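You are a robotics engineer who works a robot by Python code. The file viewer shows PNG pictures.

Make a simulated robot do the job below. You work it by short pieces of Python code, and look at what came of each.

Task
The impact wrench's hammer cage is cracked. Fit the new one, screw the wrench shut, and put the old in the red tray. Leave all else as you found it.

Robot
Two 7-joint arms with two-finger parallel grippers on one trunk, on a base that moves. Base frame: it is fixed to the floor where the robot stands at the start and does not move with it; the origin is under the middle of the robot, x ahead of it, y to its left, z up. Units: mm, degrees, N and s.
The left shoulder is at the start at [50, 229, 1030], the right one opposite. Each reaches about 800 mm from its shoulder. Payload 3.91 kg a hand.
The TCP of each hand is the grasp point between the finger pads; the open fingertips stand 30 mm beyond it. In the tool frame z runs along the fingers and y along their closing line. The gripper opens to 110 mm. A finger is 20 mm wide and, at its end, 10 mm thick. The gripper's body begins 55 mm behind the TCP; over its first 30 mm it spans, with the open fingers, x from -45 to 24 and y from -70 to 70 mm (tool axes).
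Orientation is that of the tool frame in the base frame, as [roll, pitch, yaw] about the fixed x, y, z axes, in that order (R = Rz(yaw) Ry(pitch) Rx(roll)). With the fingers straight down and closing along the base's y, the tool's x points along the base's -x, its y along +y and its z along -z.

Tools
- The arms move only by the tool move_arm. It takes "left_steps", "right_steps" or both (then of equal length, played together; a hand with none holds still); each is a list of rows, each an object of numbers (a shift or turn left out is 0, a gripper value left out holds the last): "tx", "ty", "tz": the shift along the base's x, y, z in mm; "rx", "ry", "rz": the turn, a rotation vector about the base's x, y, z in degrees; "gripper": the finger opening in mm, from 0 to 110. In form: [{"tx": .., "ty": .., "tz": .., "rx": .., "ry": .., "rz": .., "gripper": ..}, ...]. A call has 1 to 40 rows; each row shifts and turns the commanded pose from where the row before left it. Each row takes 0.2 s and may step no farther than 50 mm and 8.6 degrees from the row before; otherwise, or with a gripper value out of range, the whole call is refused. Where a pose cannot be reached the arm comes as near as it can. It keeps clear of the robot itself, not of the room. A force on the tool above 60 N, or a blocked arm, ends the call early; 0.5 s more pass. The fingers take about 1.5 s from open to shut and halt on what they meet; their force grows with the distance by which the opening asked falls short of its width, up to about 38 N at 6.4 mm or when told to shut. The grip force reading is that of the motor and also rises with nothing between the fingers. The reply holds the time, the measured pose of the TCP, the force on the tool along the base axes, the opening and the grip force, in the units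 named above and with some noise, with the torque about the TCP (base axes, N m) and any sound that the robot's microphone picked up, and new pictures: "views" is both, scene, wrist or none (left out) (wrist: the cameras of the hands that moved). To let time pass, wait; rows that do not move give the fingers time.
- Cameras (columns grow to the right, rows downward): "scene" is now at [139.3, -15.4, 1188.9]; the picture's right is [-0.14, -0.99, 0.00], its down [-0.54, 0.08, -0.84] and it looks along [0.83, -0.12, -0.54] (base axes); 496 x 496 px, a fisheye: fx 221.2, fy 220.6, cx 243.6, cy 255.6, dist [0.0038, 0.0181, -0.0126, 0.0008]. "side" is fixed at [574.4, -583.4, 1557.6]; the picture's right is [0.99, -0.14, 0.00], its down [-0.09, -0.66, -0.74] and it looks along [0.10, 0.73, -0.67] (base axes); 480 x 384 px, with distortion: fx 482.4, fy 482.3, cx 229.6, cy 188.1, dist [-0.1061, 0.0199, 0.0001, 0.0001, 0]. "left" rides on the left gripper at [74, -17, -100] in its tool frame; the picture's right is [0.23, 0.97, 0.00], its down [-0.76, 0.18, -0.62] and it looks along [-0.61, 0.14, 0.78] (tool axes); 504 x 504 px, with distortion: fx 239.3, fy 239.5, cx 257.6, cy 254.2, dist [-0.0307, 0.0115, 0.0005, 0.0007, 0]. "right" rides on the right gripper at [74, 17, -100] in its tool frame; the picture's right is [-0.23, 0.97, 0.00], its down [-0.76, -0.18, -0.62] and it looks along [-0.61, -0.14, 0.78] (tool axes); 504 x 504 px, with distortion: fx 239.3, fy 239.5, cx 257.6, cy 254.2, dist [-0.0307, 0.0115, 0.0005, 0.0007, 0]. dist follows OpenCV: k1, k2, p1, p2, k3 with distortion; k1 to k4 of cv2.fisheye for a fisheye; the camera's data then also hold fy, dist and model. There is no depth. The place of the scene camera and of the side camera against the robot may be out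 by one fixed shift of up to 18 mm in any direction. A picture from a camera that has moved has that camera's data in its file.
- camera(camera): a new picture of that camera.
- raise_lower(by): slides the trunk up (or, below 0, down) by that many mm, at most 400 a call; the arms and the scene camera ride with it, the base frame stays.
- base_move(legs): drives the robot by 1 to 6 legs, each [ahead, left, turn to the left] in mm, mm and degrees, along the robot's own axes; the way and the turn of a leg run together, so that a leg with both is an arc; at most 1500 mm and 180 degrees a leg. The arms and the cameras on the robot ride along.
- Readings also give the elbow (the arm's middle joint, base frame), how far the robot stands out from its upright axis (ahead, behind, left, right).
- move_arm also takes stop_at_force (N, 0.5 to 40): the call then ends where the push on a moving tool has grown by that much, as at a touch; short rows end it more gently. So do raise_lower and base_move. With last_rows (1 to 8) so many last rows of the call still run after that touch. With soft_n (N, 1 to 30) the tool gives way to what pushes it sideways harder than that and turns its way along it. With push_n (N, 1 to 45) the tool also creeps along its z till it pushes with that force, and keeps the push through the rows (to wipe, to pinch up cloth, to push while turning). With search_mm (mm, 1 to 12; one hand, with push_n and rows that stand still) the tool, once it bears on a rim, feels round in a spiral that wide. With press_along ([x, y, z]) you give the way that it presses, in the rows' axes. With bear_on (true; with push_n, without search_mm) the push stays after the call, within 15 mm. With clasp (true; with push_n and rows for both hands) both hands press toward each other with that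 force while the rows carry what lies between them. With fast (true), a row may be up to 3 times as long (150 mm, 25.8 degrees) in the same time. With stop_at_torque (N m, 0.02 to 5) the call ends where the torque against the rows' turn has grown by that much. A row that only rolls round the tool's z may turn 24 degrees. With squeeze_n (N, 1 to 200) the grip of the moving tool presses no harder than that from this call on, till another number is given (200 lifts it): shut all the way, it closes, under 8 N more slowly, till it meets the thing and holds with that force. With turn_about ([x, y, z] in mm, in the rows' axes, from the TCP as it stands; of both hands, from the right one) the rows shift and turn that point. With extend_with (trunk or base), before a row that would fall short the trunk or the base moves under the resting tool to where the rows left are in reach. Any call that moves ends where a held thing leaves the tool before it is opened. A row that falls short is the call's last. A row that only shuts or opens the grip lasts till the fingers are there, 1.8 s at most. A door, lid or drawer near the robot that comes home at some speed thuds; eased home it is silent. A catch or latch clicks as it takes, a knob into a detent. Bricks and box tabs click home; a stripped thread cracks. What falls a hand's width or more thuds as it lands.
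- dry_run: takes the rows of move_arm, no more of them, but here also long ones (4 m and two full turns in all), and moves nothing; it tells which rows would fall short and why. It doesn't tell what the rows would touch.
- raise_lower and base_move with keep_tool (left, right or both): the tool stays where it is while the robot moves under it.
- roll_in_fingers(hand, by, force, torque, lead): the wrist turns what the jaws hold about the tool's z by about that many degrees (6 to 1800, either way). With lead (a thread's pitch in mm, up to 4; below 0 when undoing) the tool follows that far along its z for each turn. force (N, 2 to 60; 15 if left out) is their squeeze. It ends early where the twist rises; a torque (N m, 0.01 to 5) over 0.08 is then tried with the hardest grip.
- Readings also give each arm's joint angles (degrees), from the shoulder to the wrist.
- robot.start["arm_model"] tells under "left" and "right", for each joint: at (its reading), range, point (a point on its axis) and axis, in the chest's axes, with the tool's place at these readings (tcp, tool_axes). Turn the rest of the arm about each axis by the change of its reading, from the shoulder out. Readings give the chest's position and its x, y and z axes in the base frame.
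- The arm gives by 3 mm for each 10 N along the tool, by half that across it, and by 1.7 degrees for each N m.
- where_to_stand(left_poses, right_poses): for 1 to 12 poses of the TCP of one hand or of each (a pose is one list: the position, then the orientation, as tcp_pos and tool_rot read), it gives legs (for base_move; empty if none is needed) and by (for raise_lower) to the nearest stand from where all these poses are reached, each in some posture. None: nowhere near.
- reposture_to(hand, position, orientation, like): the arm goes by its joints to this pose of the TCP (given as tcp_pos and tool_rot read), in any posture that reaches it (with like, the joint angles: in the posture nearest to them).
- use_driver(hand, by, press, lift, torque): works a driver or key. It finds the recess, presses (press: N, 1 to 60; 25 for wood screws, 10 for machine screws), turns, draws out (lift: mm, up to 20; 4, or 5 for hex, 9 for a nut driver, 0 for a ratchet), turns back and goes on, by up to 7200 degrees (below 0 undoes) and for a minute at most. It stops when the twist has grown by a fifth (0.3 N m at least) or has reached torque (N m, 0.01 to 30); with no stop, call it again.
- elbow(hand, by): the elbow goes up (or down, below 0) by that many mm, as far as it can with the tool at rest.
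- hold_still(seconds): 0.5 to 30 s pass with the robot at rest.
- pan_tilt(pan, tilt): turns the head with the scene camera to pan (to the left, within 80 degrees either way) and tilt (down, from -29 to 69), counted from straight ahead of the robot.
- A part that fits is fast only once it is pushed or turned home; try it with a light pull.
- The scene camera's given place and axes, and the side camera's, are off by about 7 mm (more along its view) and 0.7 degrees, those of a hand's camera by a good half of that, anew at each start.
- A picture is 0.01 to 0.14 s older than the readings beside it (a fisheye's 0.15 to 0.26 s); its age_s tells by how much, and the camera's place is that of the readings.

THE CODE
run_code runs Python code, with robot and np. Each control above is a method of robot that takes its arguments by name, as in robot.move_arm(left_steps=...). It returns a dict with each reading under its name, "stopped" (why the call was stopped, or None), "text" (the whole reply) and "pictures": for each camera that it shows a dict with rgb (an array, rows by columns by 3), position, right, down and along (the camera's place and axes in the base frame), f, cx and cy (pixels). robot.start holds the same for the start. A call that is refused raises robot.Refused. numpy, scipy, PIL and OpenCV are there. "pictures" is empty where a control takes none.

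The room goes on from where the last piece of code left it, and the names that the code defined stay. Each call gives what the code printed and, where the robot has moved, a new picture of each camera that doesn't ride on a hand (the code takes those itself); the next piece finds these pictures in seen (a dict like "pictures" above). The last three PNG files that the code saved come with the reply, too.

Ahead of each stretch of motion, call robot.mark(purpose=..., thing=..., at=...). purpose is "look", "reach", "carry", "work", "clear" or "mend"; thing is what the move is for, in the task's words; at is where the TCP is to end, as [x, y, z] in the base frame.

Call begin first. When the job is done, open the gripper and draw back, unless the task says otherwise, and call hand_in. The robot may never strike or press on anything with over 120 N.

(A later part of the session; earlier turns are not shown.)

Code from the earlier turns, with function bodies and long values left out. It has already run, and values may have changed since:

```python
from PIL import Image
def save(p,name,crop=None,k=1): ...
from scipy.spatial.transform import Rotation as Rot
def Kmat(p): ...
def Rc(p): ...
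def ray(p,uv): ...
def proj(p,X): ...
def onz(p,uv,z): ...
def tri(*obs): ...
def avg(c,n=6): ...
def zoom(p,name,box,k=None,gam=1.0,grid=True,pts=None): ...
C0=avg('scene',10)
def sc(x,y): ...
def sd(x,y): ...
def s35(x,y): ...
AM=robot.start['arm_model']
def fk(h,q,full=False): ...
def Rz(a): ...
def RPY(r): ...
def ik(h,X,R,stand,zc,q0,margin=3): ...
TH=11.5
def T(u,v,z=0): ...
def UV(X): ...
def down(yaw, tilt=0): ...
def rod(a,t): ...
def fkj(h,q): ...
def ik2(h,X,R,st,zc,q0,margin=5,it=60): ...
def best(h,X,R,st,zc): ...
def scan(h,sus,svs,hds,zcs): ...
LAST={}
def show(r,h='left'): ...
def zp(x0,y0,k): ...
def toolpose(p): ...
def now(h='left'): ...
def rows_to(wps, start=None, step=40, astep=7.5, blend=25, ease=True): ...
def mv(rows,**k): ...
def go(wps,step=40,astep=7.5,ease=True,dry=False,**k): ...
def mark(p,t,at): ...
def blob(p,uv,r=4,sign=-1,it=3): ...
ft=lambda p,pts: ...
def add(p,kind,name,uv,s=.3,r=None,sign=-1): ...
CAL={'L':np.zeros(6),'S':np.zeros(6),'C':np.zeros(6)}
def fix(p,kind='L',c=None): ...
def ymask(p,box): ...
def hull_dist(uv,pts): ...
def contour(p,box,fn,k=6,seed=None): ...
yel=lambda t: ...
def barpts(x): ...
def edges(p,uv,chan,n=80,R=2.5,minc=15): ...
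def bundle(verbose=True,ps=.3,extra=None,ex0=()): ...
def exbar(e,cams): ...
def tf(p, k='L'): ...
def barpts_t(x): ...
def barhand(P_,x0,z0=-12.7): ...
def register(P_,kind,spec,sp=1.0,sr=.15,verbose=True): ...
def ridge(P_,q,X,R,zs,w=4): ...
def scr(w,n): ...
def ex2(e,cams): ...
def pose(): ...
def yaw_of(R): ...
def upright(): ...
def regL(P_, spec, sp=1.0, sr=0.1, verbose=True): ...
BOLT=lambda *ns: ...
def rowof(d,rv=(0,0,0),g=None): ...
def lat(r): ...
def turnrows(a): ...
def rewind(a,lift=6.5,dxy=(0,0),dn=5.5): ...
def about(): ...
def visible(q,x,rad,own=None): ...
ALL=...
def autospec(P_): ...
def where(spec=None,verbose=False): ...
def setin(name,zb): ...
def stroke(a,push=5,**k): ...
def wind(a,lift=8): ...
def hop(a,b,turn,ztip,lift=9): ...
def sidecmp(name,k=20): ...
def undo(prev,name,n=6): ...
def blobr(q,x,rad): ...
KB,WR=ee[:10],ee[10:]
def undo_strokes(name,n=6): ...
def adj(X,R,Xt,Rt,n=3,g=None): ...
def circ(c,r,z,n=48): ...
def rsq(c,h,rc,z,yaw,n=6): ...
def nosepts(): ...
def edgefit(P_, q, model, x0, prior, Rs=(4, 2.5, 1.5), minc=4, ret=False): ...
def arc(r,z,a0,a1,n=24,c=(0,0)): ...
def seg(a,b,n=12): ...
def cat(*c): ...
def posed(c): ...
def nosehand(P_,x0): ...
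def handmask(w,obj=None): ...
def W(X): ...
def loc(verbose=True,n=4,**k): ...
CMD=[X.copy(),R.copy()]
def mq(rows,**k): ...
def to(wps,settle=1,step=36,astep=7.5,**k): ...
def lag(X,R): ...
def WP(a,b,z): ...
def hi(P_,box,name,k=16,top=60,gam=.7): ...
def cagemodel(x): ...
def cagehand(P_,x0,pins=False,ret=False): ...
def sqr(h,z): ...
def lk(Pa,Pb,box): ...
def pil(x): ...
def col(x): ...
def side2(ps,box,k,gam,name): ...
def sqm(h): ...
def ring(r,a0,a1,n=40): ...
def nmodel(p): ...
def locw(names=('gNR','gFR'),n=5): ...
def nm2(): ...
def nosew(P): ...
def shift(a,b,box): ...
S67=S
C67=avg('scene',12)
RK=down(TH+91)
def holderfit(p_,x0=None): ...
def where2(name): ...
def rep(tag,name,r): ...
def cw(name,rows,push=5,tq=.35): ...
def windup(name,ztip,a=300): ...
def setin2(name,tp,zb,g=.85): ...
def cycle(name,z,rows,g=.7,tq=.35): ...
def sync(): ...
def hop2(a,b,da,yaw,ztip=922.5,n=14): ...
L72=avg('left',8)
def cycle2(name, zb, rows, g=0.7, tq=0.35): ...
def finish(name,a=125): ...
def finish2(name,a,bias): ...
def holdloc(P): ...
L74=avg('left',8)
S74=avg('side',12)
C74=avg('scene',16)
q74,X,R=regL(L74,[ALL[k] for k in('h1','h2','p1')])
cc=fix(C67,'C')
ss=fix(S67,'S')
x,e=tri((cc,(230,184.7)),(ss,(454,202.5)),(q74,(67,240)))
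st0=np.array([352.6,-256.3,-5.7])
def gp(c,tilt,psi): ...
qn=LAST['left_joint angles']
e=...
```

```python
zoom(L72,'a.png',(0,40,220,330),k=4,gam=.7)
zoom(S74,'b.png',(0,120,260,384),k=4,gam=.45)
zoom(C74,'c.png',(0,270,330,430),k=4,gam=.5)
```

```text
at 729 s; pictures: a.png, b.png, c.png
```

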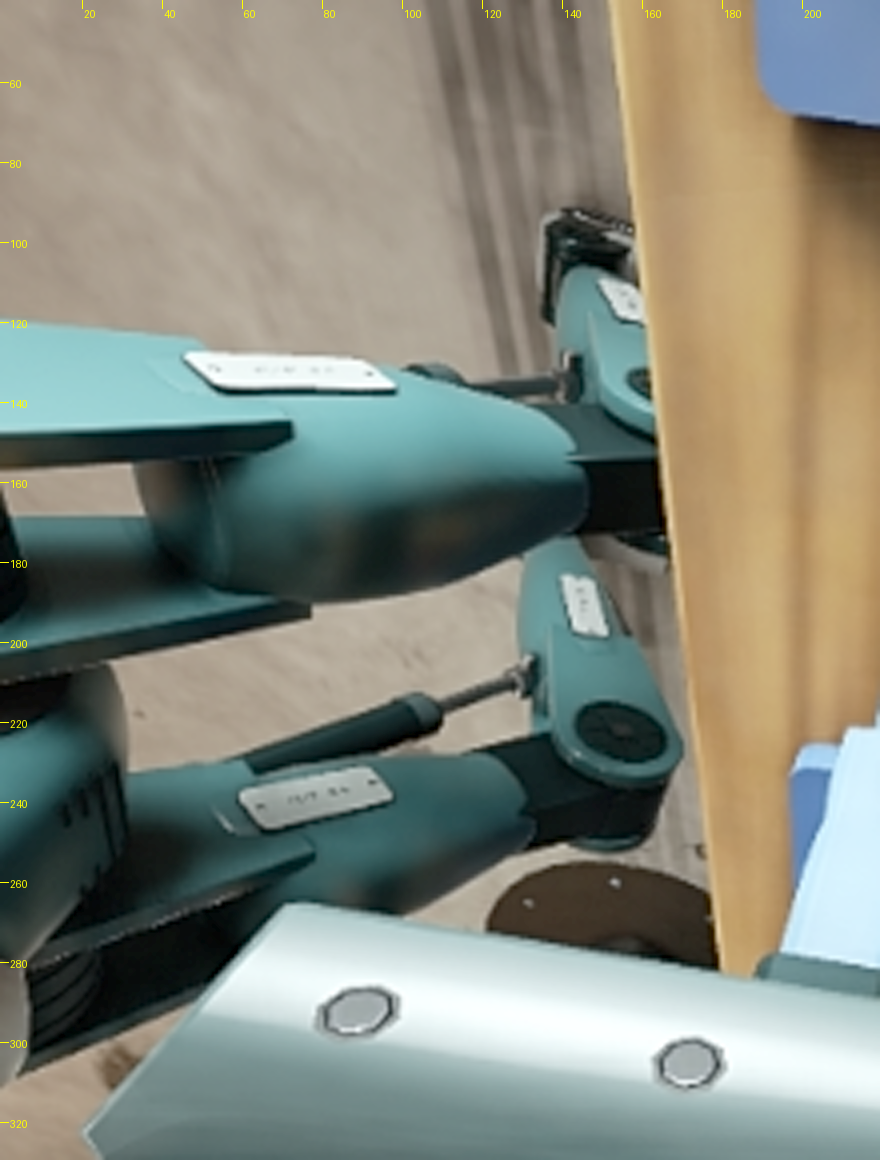

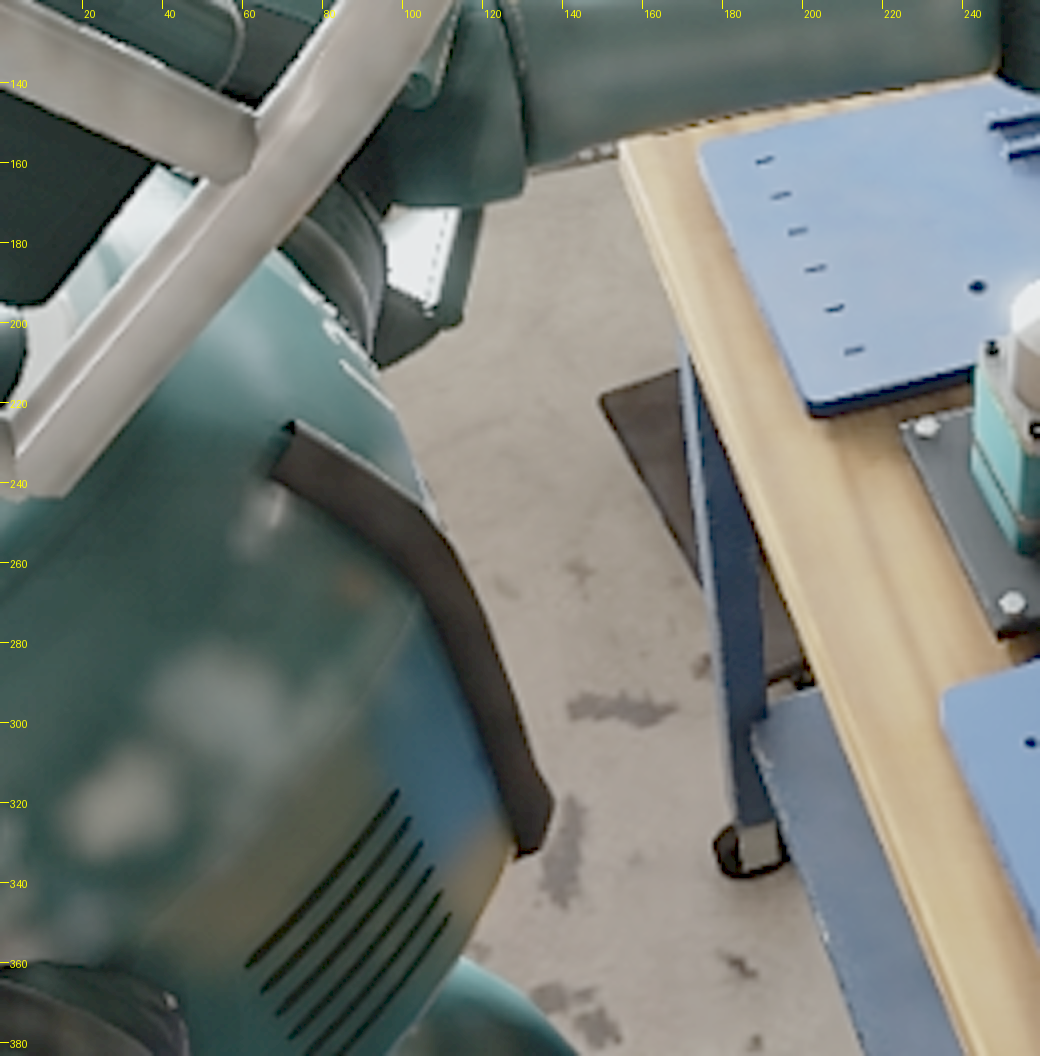

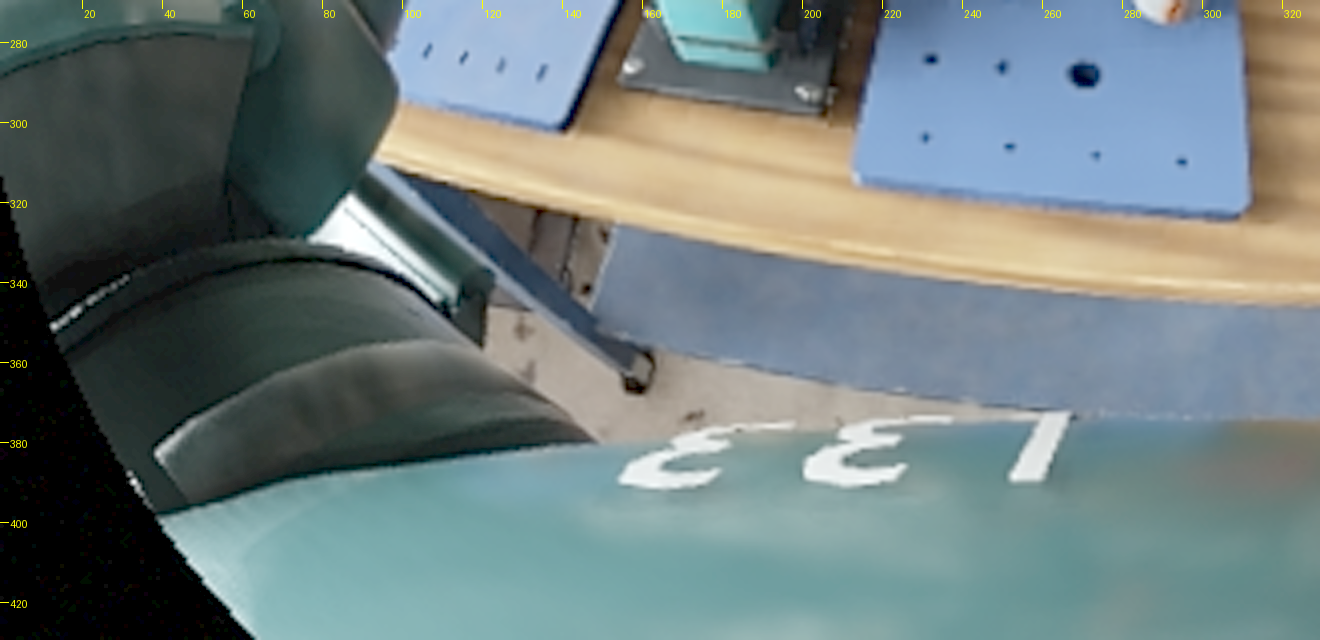

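```python
x,info,E=edgefit(L74,q74,posed(cat(arc(24.5,0,30,330,40),arc(10.1,0,0,350,24))),np.r_[T(790,-385,863.9),0,0,0],[5,5,.01,.01,.01,.01],ret=True);print(UV(x[:3]),info)
OC=np.r_[x[:2],835.9]
TILT=38
def gp(c,psi,tilt=TILT):
    Rt=RPY([180,-tilt,TH+psi]);return c+[0,0,18.5]-Rt[:,2]*19,Rt
Xg,Rg=gp(OC,-25)
print(UV(Xg),'tip low corner over mat',(Xg+Rg@[-10,0,30])[2]-835.9)
Rm=Rot.from_rotvec(Rot.from_matrix(Rg@RK.T).as_rotvec()*.6).as_matrix()@RK
pre=Xg-Rg[:,2]*32+[0,0,14]
wps=[(T(930,-305,990),Rot.from_rotvec(Rot.from_matrix(Rg@RK.T).as_rotvec()*.1).as_matrix()@RK,50),(T(810,-345,985),Rm,66),(pre+[0,0,30]-Rg[:,2]*10,Rg,70),(pre,Rg,70)]
rows=rows_to(wps,start=(CMD[0],CMD[1]),step=32,astep=7.5);print(len(rows),robot.dry_run(left_steps=rows)['text'])
rows2=rows_to(wps+[(Xg,Rg,70),(Xg+[0,0,60],Rg,None),(T(960,-365,1010),RPY([180,-TILT,TH+8]),None)],start=(CMD[0],CMD[1]),step=32,astep=7.5);print(len(rows2),robot.dry_run(left_steps=rows2)['text'])
print(ik2('left',Xg,Rg,st0,1155,qn,it=150))
```

```text
[ 789.82 -384.53  863.9 ] (53, 0.11)
[ 779.22 -379.59  869.37] tip low corner over mat 3.675266957069425
13 every row is in reach
22 every row is in reach
(array([  58.42,   35.17,  -80.69,  114.28, -152.97,   78.52,   71.92]), np.float64(0.001052417035670265), array([ 667.36,  105.73, 1019.07]))
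at 729 s; pictures: scene, side
```

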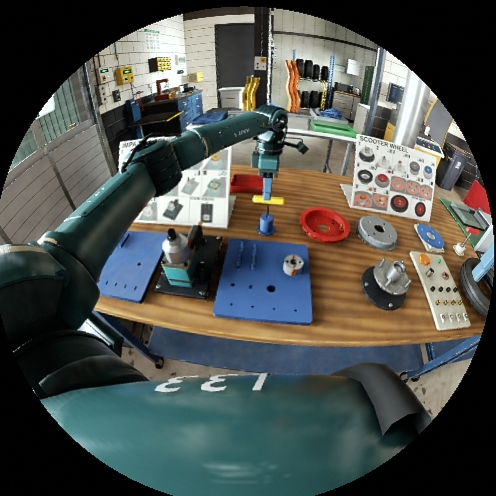

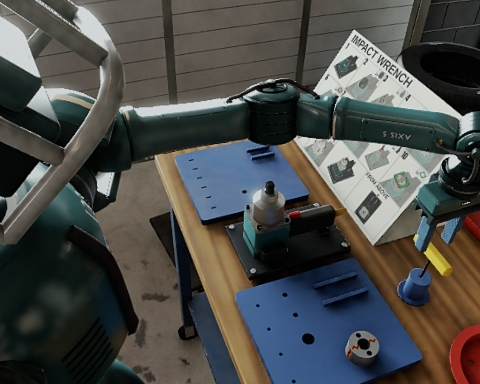

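```python
def segd(P_,a,b):
    t=np.clip(((P_-a)@(b-a))/((b-a)@(b-a)),0,1);return np.linalg.norm(P_-(a+t[:,None]*(b-a)),axis=1)
OB={'anvil':np.vstack([circ(WR,9,991,8),circ(WR,29,950,12)]),
    'key':np.array([T(954+a,v,941) for a in(-10,10) for v in np.linspace(-348,-258,8)]),
    'board':np.array([T(940+149*s,v,821+265*s) for s in np.linspace(0,1,28) for v in(-178,-140,-100,-50,0,60)])}
def joints(q,st,zc):
    X,R,J,Pp=fkj('left',q);Rb=Rz(st[2]);return Pp@Rb.T+[st[0],st[1],zc]
print(joints(qn,st0,1155.4).round(0),LAST['left_elbow'],LAST['left_tcp_pos'])
def sim(rows,X,R,q,st,zc=1155,verbose=False):
    q=np.array(q,float);X=X.copy();cl={k:1e9 for k in OB};ch={k:1e9 for k in OB};emax=0
    for w in rows:
        for s in range(3):
            X=X+np.array([w.get(c,0) for c in('tx','ty','tz')])/3;R=Rot.from_rotvec(np.array([w.get(c,0) for c in('rx','ry','rz')])/3,degrees=True).as_matrix()@R
            q,e,el=ik2('left',X,R,st,zc,q,margin=3);emax=max(emax,e);J=joints(q,st,zc)
            wr=X-R[:,2]*WL
            for k,P_ in OB.items():
                cl[k]=min(cl[k],segd(P_,J[1],J[3]).min(),segd(P_,J[3],wr).min(),segd(P_,wr,X-R[:,2]*120).min())
                L=(P_-X)@R
                for lo,hi in(([-48,-72,-130],[26,72,-55]),([-11,-52,-55],[11,52,31]),([50,-42,-135],[105,8,-80])):
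                    ch[k]=min(ch[k],np.linalg.norm(np.maximum(np.maximum(lo-L,L-np.array(hi)),0),axis=1).min())
        if verbose: print(UV(X).round(0),q.round(0),UV(el).round(0),round(e,1))
    return dict(q=q.round(0),el=UV(el).round(0),e=round(emax,1),axis={k:round(v) for k,v in cl.items()},hand={k:round(v) for k,v in ch.items()}),X,R,q
J=joints(qn,st0,1155.4);WL=float(np.linalg.norm(J[5]-np.array(LAST['left_tcp_pos'])));print('wrist',WL)
def slerp(A,B_,s): return Rot.from_rotvec(Rot.from_matrix(B_@A.T).as_rotvec()*s).as_matrix()@A
def grasp_wps(psi):
    Xg,Rg=gp(OC,psi);pre=Xg-Rg[:,2]*32+[0,0,14]
    return [(T(925,-308,992),slerp(RK,Rg,.1),50),(T(810,-355,985),slerp(RK,Rg,.65),66),(pre+[0,0,30]-Rg[:,2]*10,Rg,70),(pre,Rg,70)],Xg,Rg
for psi in(-60,-40,-25,-10,5,20):
    w_,Xg,Rg=grasp_wps(psi)
    rows=rows_to(w_+[(Xg,Rg,70)],start=(CMD[0],CMD[1]),step=32,astep=7.5)
    print(psi,len(rows),sim(rows,CMD[0],CMD[1],qn,st0)[0])
```

```text
[[ 419.  -97. 1155.]
 [ 425.  -33. 1155.]
 [ 515.   -8. 1151.]
 [ 729.   31. 1145.]
 [ 822.   -1. 1152.]
 [ 997. -103. 1174.]
 [ 997. -103. 1119.]] [725.8, 31.4, 1147.3] [994.7, -101.6, 984.3]
wrist 189.83779443794842
-60 11 {'q': array([  56.,   45.,  -74.,  111., -131.,   55.,   25.]), 'el': array([ 658.,   20., 1027.]), 'e': np.float64(0.2), 'axis': {'anvil': 47, 'key': 165, 'board': 180}, 'hand': {'anvil': 99, 'key': 14, 'board': 83}}
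-40 13 {'q': array([  57.,   40.,  -79.,  115., -147.,   67.,   55.]), 'el': array([ 667.,   -2., 1025.]), 'e': np.float64(0.3), 'axis': {'anvil': 56, 'key': 165, 'board': 180}, 'hand': {'anvil': 103, 'key': 14, 'board': 82}}
-25 14 {'q': array([  60.,   35.,  -83.,  114., -152.,   78.,   73.]), 'el': array([ 678.,  -30., 1026.]), 'e': np.float64(0.3), 'axis': {'anvil': 55, 'key': 165, 'board': 180}, 'hand': {'anvil': 128, 'key': 14, 'board': 82}}
-10 16 {'q': array([  63.,   29.,  -86.,  111., -153.,   89.,   89.]), 'el': array([ 689.,  -63., 1029.]), 'e': np.float64(0.3), 'axis': {'anvil': 52, 'key': 165, 'board': 179}, 'hand': {'anvil': 145, 'key': 14, 'board': 82}}
5 18 {'q': array([  65.,   23.,  -88.,  106., -151.,   98.,  102.]), 'el': array([ 694.,  -97., 1032.]), 'e': np.float64(0.3), 'axis': {'anvil': 49, 'key': 165, 'board': 179}, 'hand': {'anvil': 152, 'key': 14, 'board': 82}}
20 19 {'q': array([  72.,   17.,  -94.,   99., -142.,  103.,  119.]), 'el': array([ 705., -133., 1060.]), 'e': np.float64(0.3), 'axis': {'anvil': 74, 'key': 165, 'board': 179}, 'hand': {'anvil': 157, 'key': 14, 'board': 82}}
at 729 s; pictures: none, as the robot has not moved
```

```python
def fkw(q,st,zc):
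    X,R,J,Pp=fkj('left',q);Rb=Rz(st[2]);return Rb@X+[st[0],st[1],zc],Rb@R
tests=[([79.1,76.3,-63.2,122.1,-83.4,105.0,-25.9],[72.6,44.3,-78.5,96.0,-102.4,90.4,-21.5]),([72.6,44.3,-78.5,96.0,-102.4,90.4,-21.5],[94.6,76.2,-74.5,120.4,-78.7,106.4,-26.0]),([94.6,76.2,-74.5,120.4,-78.7,106.4,-26.0],[81.7,79.3,-81.6,124.2,-91.2,91.0,-27.3]),([88.4,78.0,-74.0,122.4,-82.4,102.2,-26.8],[87.9,21.1,-81.9,47.5,-96.6,94.0,-45.9])]
for a,b in tests:
    Xa,Ra=fkw(a,st0,1152);Xb,Rb_=fkw(b,st0,1152)
    rows=rows_to([(Xb,Rb_,None)],start=(Xa,Ra));o=sim(rows,Xa,Ra,a,st0,1152)[0]
    print('pred',o['q'],o['el'],'real',b,UV(joints(b,st0,1152)[3]).round(0))
print()
for dl in(-35,-40,-45,-50):
  for tilt in(30,35):
    st=st0+[0,0,dl]
    q=np.array(qn,float)
    for s in np.linspace(0,1,20): q,e,el=ik2('left',CMD[0],CMD[1],st0+[0,0,dl*s],1155,q,margin=3)
    Xt,Rt=gp(T(1203,-222,823),20,tilt);et=ik2('left',Xt,Rt,st,1155,[85,65,-78,35,-95,60,0],margin=3,it=150)
    print(dl,tilt,'after turn',q.round(0),UV(el).round(0),'tray',round(et[1],1),et[0][3].round(0))
    for psi in(-30,-10,10):
        Xg,Rg=gp(OC,psi,tilt);pre=Xg-Rg[:,2]*32+[0,0,14]
        w_=[(T(925,-308,992),slerp(RK,Rg,.1),50),(T(810,-355,985),slerp(RK,Rg,.65),66),(pre+[0,0,30]-Rg[:,2]*10,Rg,70),(pre,Rg,70),(Xg,Rg,70)]
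        rows=rows_to(w_,start=(CMD[0],CMD[1]),step=32,astep=7.5);o=sim(rows,CMD[0],CMD[1],q,st)[0];print('    ',psi,o['q'],o['el'],o['e'],o['axis'])
```

```text
pred [  70.   44.  -75.   96. -104.   92.  -22.] [ 684.    8. 1077.] real [72.6, 44.3, -78.5, 96.0, -102.4, 90.4, -21.5] [ 686.    9. 1085.]
pred [ 86.  75. -65. 120. -80. 109. -26.] [ 589.  137. 1154.] real [94.6, 76.2, -74.5, 120.4, -78.7, 106.4, -26.0] [ 585.  139. 1165.]
pred [ 83.  79. -83. 124. -91.  91. -27.] [ 572.  147. 1145.] real [81.7, 79.3, -81.6, 124.2, -91.2, 91.0, -27.3] [ 572.  147. 1144.]
pred [ 88.  21. -82.  48. -97.  94. -46.] [ 720. -116. 1144.] real [87.9, 21.1, -81.9, 47.5, -96.6, 94.0, -45.9] [ 720. -116. 1144.]

-35 30 after turn [ 78.  87. -73.  91. -91.  94. -32.] [ 773.  -61. 1153.] tray 2.4 7.0
     -30 [  93.   86. -124.  139. -146.   67.   91.] [ 773.  -62. 1146.] 25.4 {'anvil': 124, 'key': 165, 'board': 180}
     -10 [  88.   77. -118.  137. -142.   81.  114.] [ 795. -107. 1143.] 15.9 {'anvil': 141, 'key': 165, 'board': 180}
     10 [  62.   71.  -87.  132. -137.   97.  127.] [ 798. -131. 1099.] 0.2 {'anvil': 121, 'key': 165, 'board': 179}
-35 35 after turn [ 78.  87. -73.  91. -91.  94. -32.] [ 773.  -61. 1153.] tray 0.1 27.0
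     -30 [  91.   86. -126.  140. -156.   68.   96.] [ 773.  -62. 1144.] 38.8 {'anvil': 118, 'key': 165, 'board': 180}
     -10 [  90.   74. -124.  138. -149.   84.  119.] [ 799. -119. 1144.] 26.6 {'anvil': 143, 'key': 165, 'board': 179}
     10 [  67.   68.  -95.  133. -141.  100.  131.] [ 802. -145. 1101.] 3.0 {'anvil': 127, 'key': 165, 'board': 179}
-40 30 after turn [ 77.  96. -74.  94. -89.  92. -33.] [ 770.  -63. 1163.] tray 0.2 24.0
     -30 [ 101.   96. -132.  141. -148.   68.   88.] [ 766.  -58. 1138.] 37.7 {'anvil': 118, 'key': 165, 'board': 180}
     -10 [  95.   85. -126.  140. -144.   81.  114.] [ 796. -109. 1147.] 29.7 {'anvil': 144, 'key': 165, 'board': 180}
     10 [  86.   77. -115.  136. -135.   91.  134.] [ 811. -150. 1141.] 10.1 {'anvil': 162, 'key': 165, 'board': 179}
-40 35 after turn [ 77.  96. -74.  94. -89.  92. -33.] [ 770.  -63. 1163.] tray 0.1 35.0
     -30 [  96.   95. -132.  141. -157.   66.   94.] [ 769.  -62. 1140.] 51.2 {'anvil': 115, 'key': 165, 'board': 180}
     -10 [  89.   83. -124.  141. -151.   84.  119.] [ 801. -120. 1143.] 40.7 {'anvil': 142, 'key': 165, 'board': 179}
     10 [  93.   73. -126.  137. -138.   94.  140.] [ 817. -173. 1149.] 17.3 {'anvil': 163, 'key': 165, 'board': 179}
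-45 30 after turn [ 76. 104. -76.  97. -86.  90. -34.] [ 764.  -67. 1174.] tray 0.2 31.0
     -30 [ 117.  113. -144.  141. -147.   71.   74.] [ 734.  -43. 1091.] 48.1 {'anvil': 79, 'key': 165, 'board': 180}
     -10 [  95.   94. -128.  141. -145.   80.  112.] [ 793. -111. 1142.] 42.4 {'anvil': 139, 'key': 165, 'board': 180}
     10 [  97.   85. -128.  139. -137.   90.  135.] [ 813. -154. 1148.] 23.4 {'anvil': 157, 'key': 165, 'board': 179}
-45 35 after turn [ 76. 104. -76.  97. -86.  90. -34.] [ 764.  -67. 1174.] tray 0.2 40.0
     -30 [ 111.  111. -144.  141. -156.   66.   81.] [ 739.  -44. 1104.] 61.4 {'anvil': 61, 'key': 165, 'board': 180}
     -10 [  88.   90. -125.  141. -152.   83.  118.] [ 802. -128. 1143.] 53.9 {'anvil': 131, 'key': 165, 'board': 179}
     10 [  94.   81. -128.  140. -141.   94.  140.] [ 819. -172. 1147.] 30.7 {'anvil': 152, 'key': 165, 'board': 179}
-50 30 after turn [ 76. 113. -78.  98. -85.  88. -36.] [ 756.  -74. 1184.] tray 0.0 34.0
     -30 [ 134.  144. -144.  141. -148.   83.   45.] [639. -54. 973.] 55.9 {'anvil': 53, 'key': 165, 'board': 180}
     -10 [ 100.  104. -133.  141. -146.   80.  106.] [ 782. -107. 1131.] 53.6 {'anvil': 108, 'key': 165, 'board': 180}
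     10 [  96.   95. -128.  141. -139.   91.  132.] [ 808. -152. 1142.] 35.6 {'anvil': 134, 'key': 165, 'board': 179}
-50 35 after turn [ 76. 113. -78.  98. -85.  88. -36.] [ 756.  -74. 1184.] tray 0.0 42.0
     -30 [ 129.  144. -144.  141. -152.   74.   47.] [632. -39. 990.] 68.7 {'anvil': 58, 'key': 165, 'board': 180}
     -10 [  89.   99. -128.  141. -153.   81.  116.] [ 798. -131. 1143.] 65.7 {'anvil': 95, 'key': 165, 'board': 179}
     10 [  90.   90. -126.  141. -143.   95.  138.] [ 818. -175. 1143.] 43.2 {'anvil': 126, 'key': 165, 'board': 179}
at 729 s; pictures: none, as the robot has not moved
```

```python
def gw(psi,tilt):
    Xg,Rg=gp(OC,psi,tilt);pre=Xg-Rg[:,2]*30+[0,0,16]
    return [(T(925,-312,995),slerp(RK,Rg,.1),50),(T(830,-385,985),slerp(RK,Rg,.62),66),(pre+[0,0,30]-Rg[:,2]*8,Rg,70),(pre,Rg,70)],Xg,Rg
def tw(Xg,Rg,psi,tilt,c=T(1203,-224,823)):
    Xt,Rt=gp(c,psi,tilt)
    return [(Xg+[0,0,70],Rg,None),(T(900,-385,1005),slerp(Rg,Rt,.6),None),(T(1010,-350,1000),Rt,None),(T(1130,-290,965),Rt,None),(Xt+[0,0,50],Rt,None),(Xt,Rt,None)],Xt,Rt
for psi in(20,30,40,50):
    w_,Xg,Rg=gw(psi,34);rows=rows_to(w_+[(Xg,Rg,70)],start=(CMD[0],CMD[1]),step=32,astep=7.5)
    o=sim(rows,CMD[0],CMD[1],qn,st0)[0];print('now',psi,len(rows),o['q'],o['el'],o['e'],o['axis'],robot.dry_run(left_steps=rows)['text'][:150])
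for dl in(-36,-40):
    st=st0+[0,0,dl];q=np.array(qn,float)
    for s in np.linspace(0,1,20): q,e,el=ik2('left',CMD[0],CMD[1],st0+[0,0,dl*s],1155,q,margin=3)
    for psi in(20,28,36):
        w_,Xg,Rg=gw(psi,35);rows=rows_to(w_+[(Xg,Rg,70)],start=(CMD[0],CMD[1]),step=32,astep=7.5)
        o,X1,R1,q1=sim(rows,CMD[0],CMD[1],q,st);print(dl,psi,len(rows),o['q'],o['el'],o['e'],o['axis'])
        w2,Xt,Rt=tw(Xg,Rg,22,35);rows=rows_to(w2,start=(Xg,Rg),step=32);o=sim(rows,Xg,Rg,q1,st)[0];print('      tray',o)
```

```text
now 20 19 [  69.   18.  -89.   99. -141.  103.  115.] [ 701. -125. 1048.] 0.2 {'anvil': 62, 'key': 165, 'board': 180} every row is in reach
now 30 21 [  74.   15.  -94.   94. -134.  104.  125.] [ 707. -146. 1068.] 0.2 {'anvil': 85, 'key': 165, 'board': 179} every row is in reach
now 40 22 [  77.   12.  -97.   88. -126.  104.  134.] [ 709. -164. 1084.] 0.2 {'anvil': 106, 'key': 165, 'board': 179} every row is in reach
now 50 23 [  79.    9. -100.   82. -120.  105.  142.] [ 708. -181. 1095.] 0.2 {'anvil': 116, 'key': 165, 'board': 179} every row is in reach
-36 20 19 [  74.   66. -102.  130. -134.  102.  142.] [ 811. -170. 1112.] 0.3 {'anvil': 143, 'key': 165, 'board': 180}
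      tray {'q': array([  71.,   60.,  -92.,   27., -106.,   49.,   55.]), 'el': array([ 812., -198., 1097.]), 'e': np.float64(0.3), 'axis': {'anvil': 146, 'key': 106, 'board': 79}, 'hand': {'anvil': 189, 'key': 29, 'board': 34}}
-36 28 20 [  80.   63. -107.  127. -127.  103.  150.] [ 815. -188. 1122.] 0.2 {'anvil': 146, 'key': 165, 'board': 179}
      tray {'q': array([  73.,   60.,  -99.,   27., -102.,   47.,   55.]), 'el': array([ 813., -200., 1101.]), 'e': np.float64(0.3), 'axis': {'anvil': 151, 'key': 108, 'board': 79}, 'hand': {'anvil': 195, 'key': 29, 'board': 34}}
-36 36 21 [  83.   61. -110.  124. -122.  103.  157.] [ 816. -201. 1129.] 0.2 {'anvil': 148, 'key': 165, 'board': 179}
      tray {'q': array([  74.,   60., -103.,   27.,  -99.,   47.,   56.]), 'el': array([ 813., -201., 1104.]), 'e': np.float64(0.3), 'axis': {'anvil': 153, 'key': 108, 'board': 80}, 'hand': {'anvil': 202, 'key': 29, 'board': 34}}
-40 20 19 [  73.   72. -102.  133. -135.  102.  143.] [ 816. -175. 1118.] 0.2 {'anvil': 153, 'key': 165, 'board': 180}
      tray {'q': array([  69.,   68.,  -95.,   33., -105.,   48.,   58.]), 'el': array([ 817., -191., 1107.]), 'e': np.float64(0.3), 'axis': {'anvil': 153, 'key': 110, 'board': 78}, 'hand': {'anvil': 189, 'key': 29, 'board': 34}}
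-40 28 20 [  80.   69. -109.  130. -128.  102.  151.] [ 820. -192. 1127.] 0.2 {'anvil': 155, 'key': 165, 'board': 179}
      tray {'q': array([  73.,   68., -104.,   34., -100.,   46.,   59.]), 'el': array([ 818., -193., 1112.]), 'e': np.float64(0.3), 'axis': {'anvil': 158, 'key': 112, 'board': 78}, 'hand': {'anvil': 195, 'key': 29, 'board': 34}}
-40 36 21 [  84.   67. -112.  127. -122.  103.  158.] [ 822. -206. 1133.] 0.2 {'anvil': 156, 'key': 165, 'board': 179}
      tray {'q': array([  75.,   68., -108.,   34.,  -98.,   45.,   59.]), 'el': array([ 819., -195., 1115.]), 'e': np.float64(0.3), 'axis': {'anvil': 160, 'key': 113, 'board': 79}, 'hand': {'anvil': 202, 'key': 29, 'board': 34}}
at 729 s; pictures: scene, side
```

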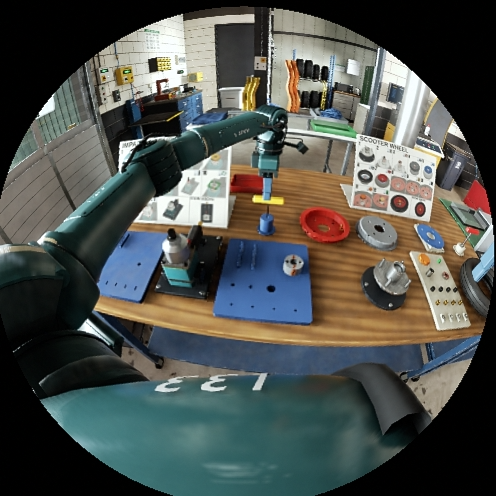

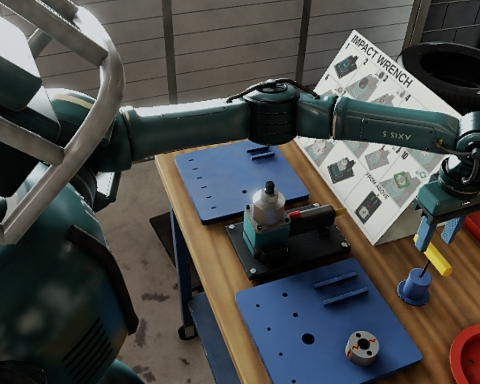

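```python
q72=fix(L72)
for u in[(121,270),(150,255),(178,268),(153,278)]: print(onz(q72,u,5).round(0),UV(onz(q72,u,5)).round(0))
c0=fix(C0,'C')
pole=np.array([[574,-583,z] for z in np.linspace(0,1558,30)])
zoom(C0,'a.png',(248,60,496,440),k=3,gam=.7,pts=proj(c0,pole))
Rr=avg('right',4);qr=Rr
zoom(Rr,'b.png',(0,0,504,504),k=2,gam=.7)
print(Rr['position'],Rr['along'])
```

```text
[  187. -1121.     5.] [  -41. -1136.     5.]
[ 357. -932.    5.] [ 164. -984.    5.]
[ 532. -982.    5.] [  326. -1068.     5.]
[  387. -1125.     5.] [  155. -1180.     5.]
[ 630.4 -561.3 1232.6] [ 0.59 -0.2  -0.78]
at 729 s; pictures: a.png, b.png
```

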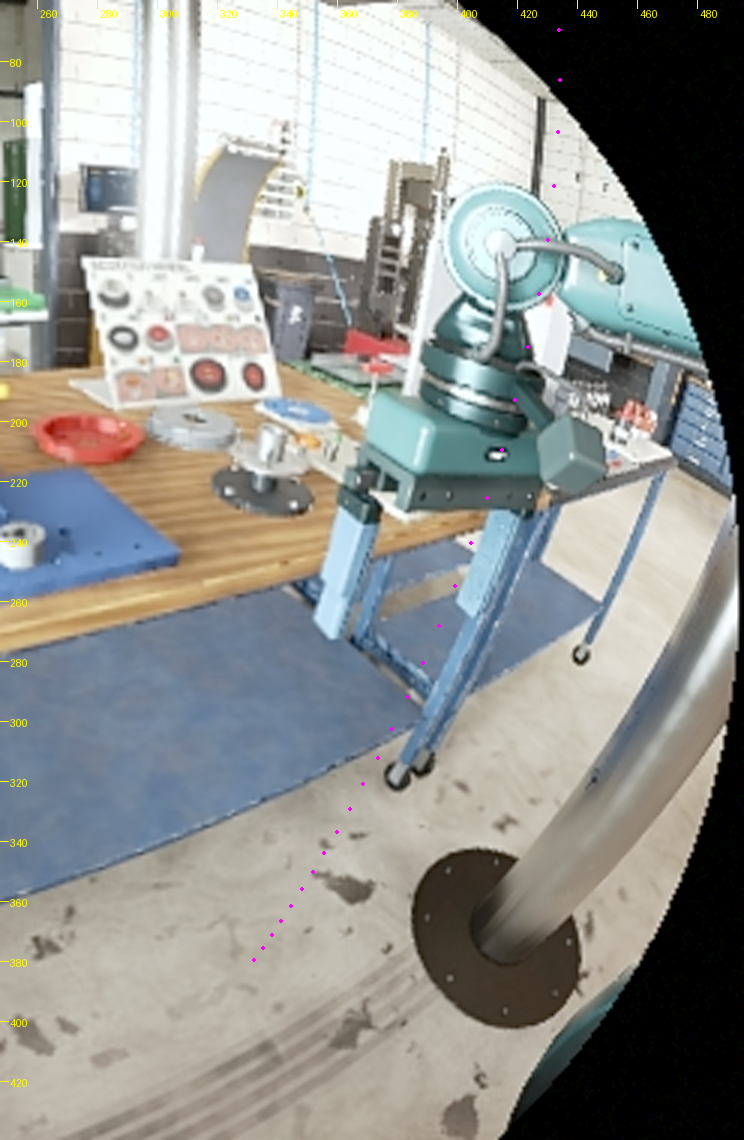

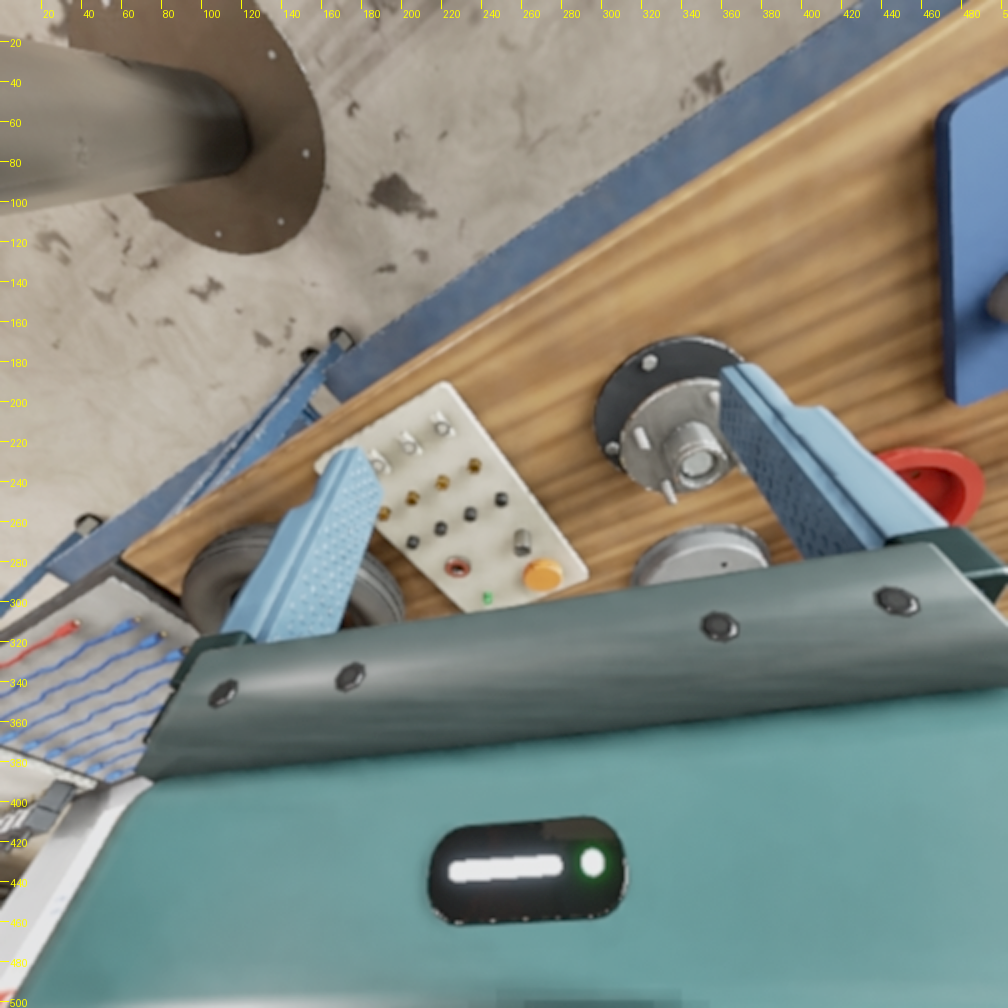

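```python
col=onz(c0,(415,370),5);col2=onz(Rr,(105,62),5);print(col.round(0),col2.round(0),np.linalg.norm(col[:2]-st0[:2]),np.linalg.norm(col2[:2]-st0[:2]))
if min(np.linalg.norm(col[:2]-st0[:2]),np.linalg.norm(col2[:2]-st0[:2]))>720:
    mark('reach','old hammer cage',gp(OC,26,35)[0])
    r=robot.base_move(legs=[[0,0,-39]],keep_tool='left');show(r);print(r['text'])
    handmask(44)
    P=avg('left',6);L75=P
    Image.fromarray(P['rgb']).resize((1008,1008),Image.BICUBIC).save('a.png')
```

```text
[  427. -1174.     5.] [  417. -1141.     5.] 921.0626152159675 887.2690202817026
stop: None | t 735.0 | pos [995.4, -98.0, 983.5] uv [ 955.9 -294.5  983.5] rot [-179.9, -0.1, -77.4] F [-0.4, 0.0, 0.0] Tq [0.03, 0.04, 0.03] w 43.9 gf 0.1 q [74.4, 93.6, -72.2, 93.0, -88.9, 92.0, -33.7]
clock: 735.0
left_tcp_pos: [995.4, -98.0, 983.5]
left_tool_rot: [-179.9, -0.1, -77.4]
left_ft_force: [-0.4, 0.0, 0.0]
left_torque: [0.03, 0.04, 0.03]
left_gripper_width: 43.9
left_grip_force: 0.1
left_joint angles: [74.4, 93.6, -72.2, 93.0, -88.9, 92.0, -33.7]
left_elbow: [765.1, 96.5, 1158.9]
right_tcp_pos: [419.4, -733.4, 1132.7]
right_tool_rot: [-180.0, 0.0, 135.8]
right_ft_force: [-0.4, 0.3, 0.9]
right_torque: [0.0, -0.03, 0.01]
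right_gripper_width: 110.1
right_grip_force: 0.1
right_joint angles: [-19.1, 129.0, 32.9, 111.6, -53.0, 84.1, -142.6]
right_elbow: [123.9, -678.1, 1339.8]
trunk travel left (down, up): [-375.0, 128.0]
robot x, y, heading: [349.8, -255.2, -44.0]
stands out: [447.0, 295.0, 622.0, 538.0]
chest position: [351.7, -257.3, 1155.4]
chest axes: [[0.7184, -0.6956, 0.0], [0.6956, 0.7184, 0.0], [0.0, 0.0, 1.0]]
head pan, tilt: [25.0, 48.0]
at 735 s; pictures: scene, side, a.png
```

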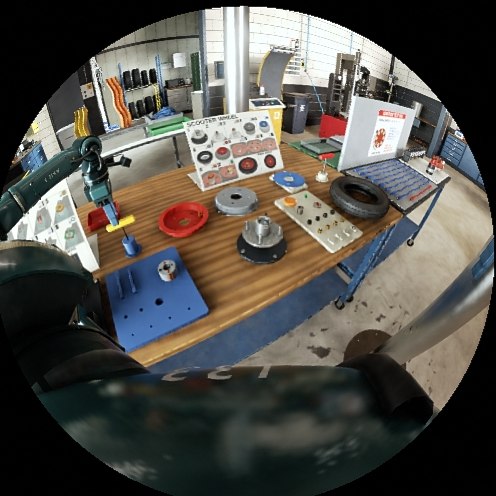

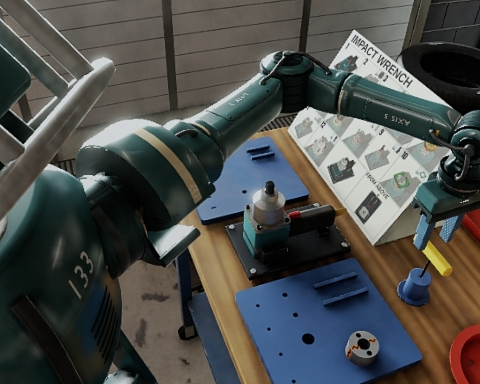

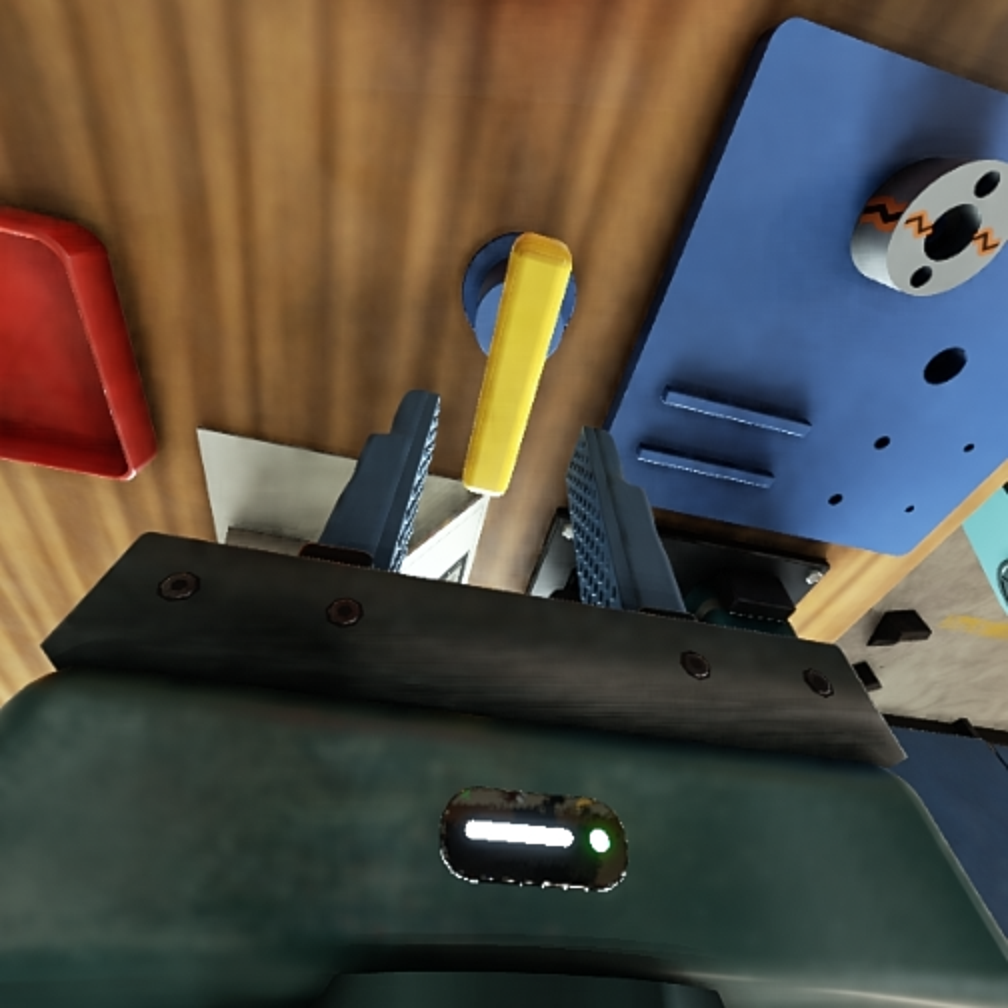

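```python
q,X,R=regL(L75,[ALL[k] for k in('h1','h2','p1')],sp=3);print(UV(X))
Xp,Rp=pose();print(UV(Xp))
CMD[0]=Xp.copy();CMD[1]=Rp.copy()
st1=np.array([351.7,-257.3,-44.05]);qn=LAST['left_joint angles']
RK0=RK
def gw(psi,tilt):
    Xg,Rg=gp(OC,psi,tilt);pre=Xg-Rg[:,2]*30+[0,0,16]
    return [(T(925,-310,997),slerp(CMD[1],Rg,.1),50),(T(830,-385,985),slerp(CMD[1],Rg,.62),66),(pre+[0,0,30]-Rg[:,2]*8,Rg,70),(pre,Rg,70)],Xg,Rg
w_,Xg,Rg=gw(26,35)
rows=rows_to(w_+[(Xg,Rg,70)],start=(CMD[0],CMD[1]),step=32,astep=7.5)
o,X1,R1,q1=sim(rows,CMD[0],CMD[1],qn,st1);print(len(rows),o);print(robot.dry_run(left_steps=rows)['text'])
w2,Xt,Rt=tw(Xg,Rg,26,35);rows2=rows_to(w2,start=(Xg,Rg),step=36);print(len(rows2),sim(rows2,Xg,Rg,q1,st1)[0])
print(robot.dry_run(left_steps=(rows+rows2)[:40])['text'],len(rows+rows2))
```

```text
regL [-1.39 -0.34 -1.01  0.01 -0.01  0.01] {'h1': [0.0, 0.0], 'h2': [-0.1, -0.0], 'p1': [0.1, 0.0]}
[ 955.27 -293.8   983.37]
[ 956.29 -294.11  984.29]
20 {'q': array([  79.,   67., -106.,  130., -130.,  103.,  149.]), 'el': array([ 816., -186., 1122.]), 'e': np.float64(0.2), 'axis': {'anvil': 148, 'key': 165, 'board': 174}, 'hand': {'anvil': 189, 'key': 13, 'board': 75}}
every row is in reach
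19 {'q': array([  72.,   62.,  -98.,   26., -103.,   49.,   59.]), 'el': array([ 815., -210., 1101.]), 'e': np.float64(0.3), 'axis': {'anvil': 157, 'key': 108, 'board': 86}, 'hand': {'anvil': 193, 'key': 29, 'board': 37}}
every row is in reach 39
at 735 s; pictures: scene, side
```

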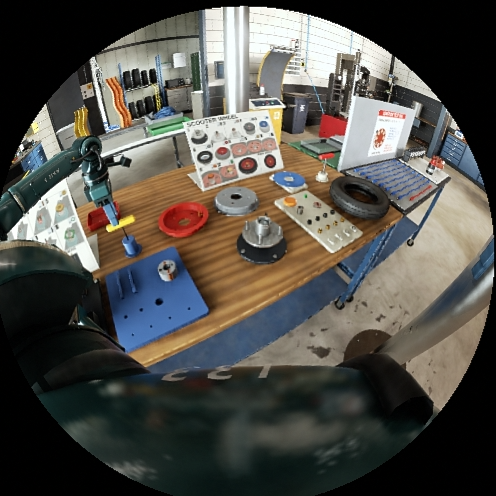

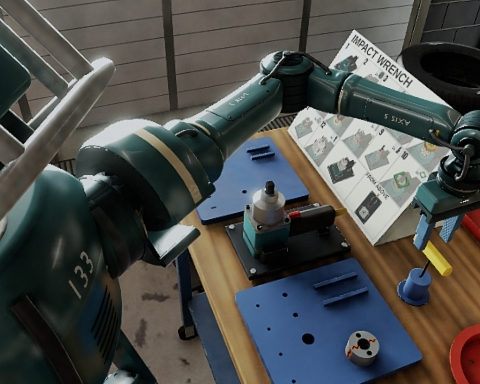

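```python
mark('reach','old hammer cage',Xg)
r=to(w_,settle=1,step=32,astep=7.5);show(r);print(UV(r['left_elbow']))
handmask(70)
P=avg('left',8);L76=P;q=fix(P);X,R=toolpose(P)
x,info,E=edgefit(P,q,posed(cat(arc(24.5,0,0,355,48),arc(10.1,0,0,350,24))),np.r_[OC[:2],863.9,0,0,0],[5,5,1,.01,.01,.01],ret=True);print('cage as seen',UV(x[:3]),info,'expected',UV(OC))
lag(X,R)
zoom(P,'a.png',(140,110,380,330),k=4,gam=.7,pts=E)
```

```text
stop: None | t 739.2 | pos [825.1, -237.8, 908.9] uv [ 761.1 -397.5  908.9] rot [-179.8, -35.2, 37.2] F [-0.4, 0.7, 0.2] Tq [-0.01, 0.0, -0.05] w 70.1 gf 0.1 q [71.9, 66.1, -91.6, 133.4, -125.9, 112.5, 147.7]
  > left joints allow a turn about the tool's z of: [330.0, -20.0]
[ 813.92 -190.19 1113.5 ]
cage as seen [ 788.99 -384.02  862.95] (67, 0.1) expected [ 789.82 -384.53  835.9 ]
   true-cmd [-3.22 -0.14 -2.05] [ 0.25  0.04 -0.08]
at 739 s; pictures: scene, side, a.png
```

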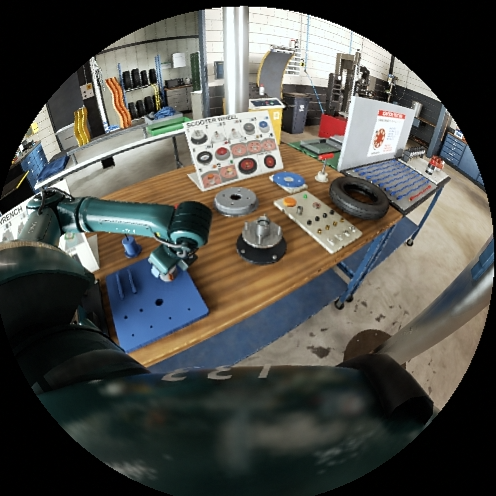

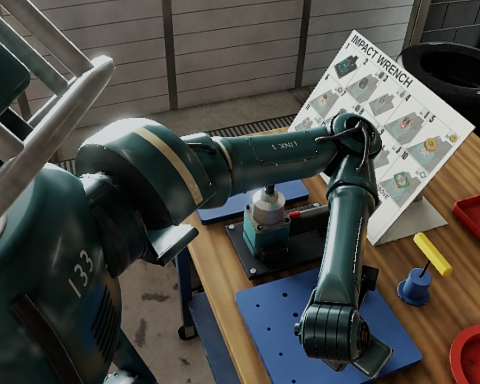

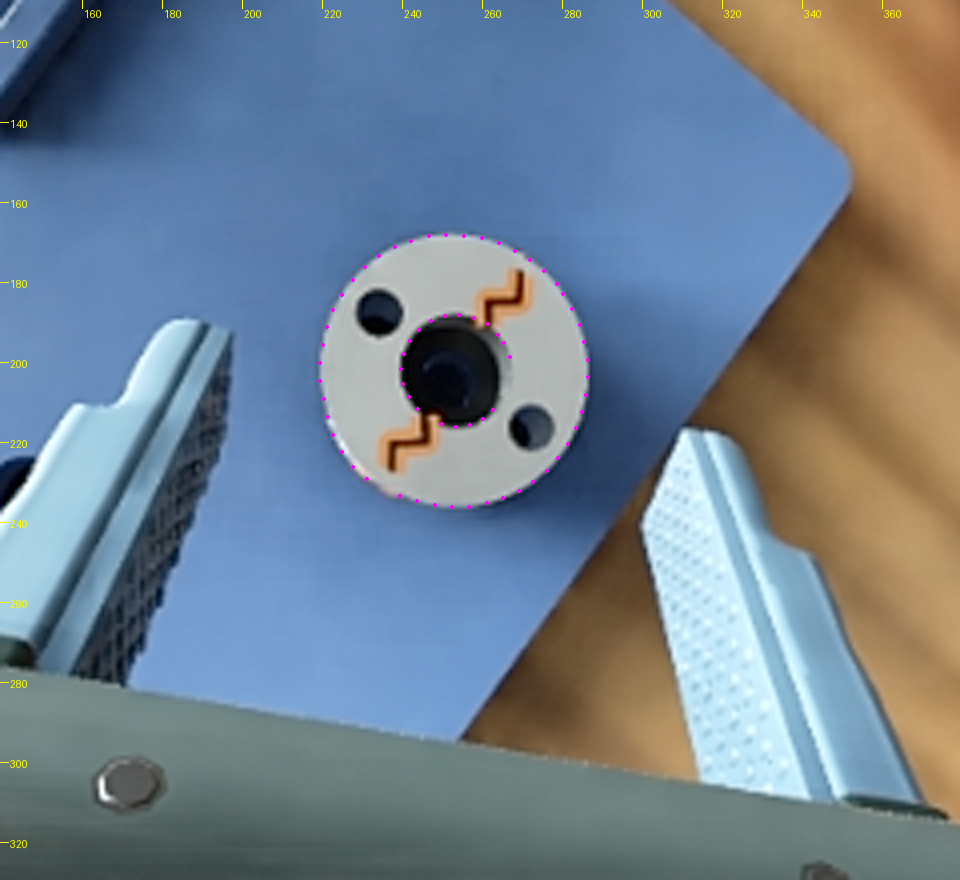

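```python
tgt=Xg+np.r_[x[:2]-OC[:2],0.3]
mark('reach','old hammer cage',tgt)
d=tgt-X
r=to([(CMD[0]+d,Rg,62)],settle=0,step=20)
show(r)
r=mq([dict(gripper=0),dict()],squeeze_n=28);show(r)
P=avg('left',8);L77=P;q=fix(P);X,R=toolpose(P);print(UV(X),'aim',UV(tgt))
x,info,E=edgefit(P,q,posed(cat(arc(24.5,0,TH+26-60,TH+26+60,20),arc(24.5,0,TH+26+125,TH+26+235,20),arc(10.1,0,0,350,24))),np.r_[x[:3],0,0,0],[5,5,1,.01,.01,.01],ret=True);print('cage as seen',UV(x[:3]),info)
CH=np.linalg.solve(R,x[:3]-X);print('top centre in hand',CH)
zoom(P,'a.png',(160,130,360,330),k=4,gam=.7,pts=E)
```

```text
stop: None | t 740.4 | pos [843.6, -225.6, 871.0] uv [ 781.7 -389.3  871. ] rot [-180.0, -35.1, 37.4] F [-0.6, -0.5, -0.6] Tq [0.0, 0.01, 0.0] w 62.2 gf 0.1 q [68.8, 68.7, -94.1, 130.2, -131.4, 106.3, 145.1]
  > left joints allow a turn about the tool's z of: [330.0, -30.0]
stop: None | t 741.6 | pos [843.6, -225.6, 871.0] uv [ 781.7 -389.3  871. ] rot [180.0, -34.9, 37.4] F [0.0, -0.1, -0.4] Tq [-0.02, -0.05, -0.03] w 48.7 gf 22.6 q [68.7, 68.8, -94.1, 130.2, -131.4, 106.2, 145.1]
  > left joints allow a turn about the tool's z of: [330.0, -30.0]
[ 780.5  -386.47  872.26] aim [ 779.2  -388.8   870.26]
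cage as seen [ 789.11 -382.45  864.79] (61, 0.16)
top centre in hand [ 3.5   0.13 11.57]
at 742 s; pictures: scene, side, a.png
```

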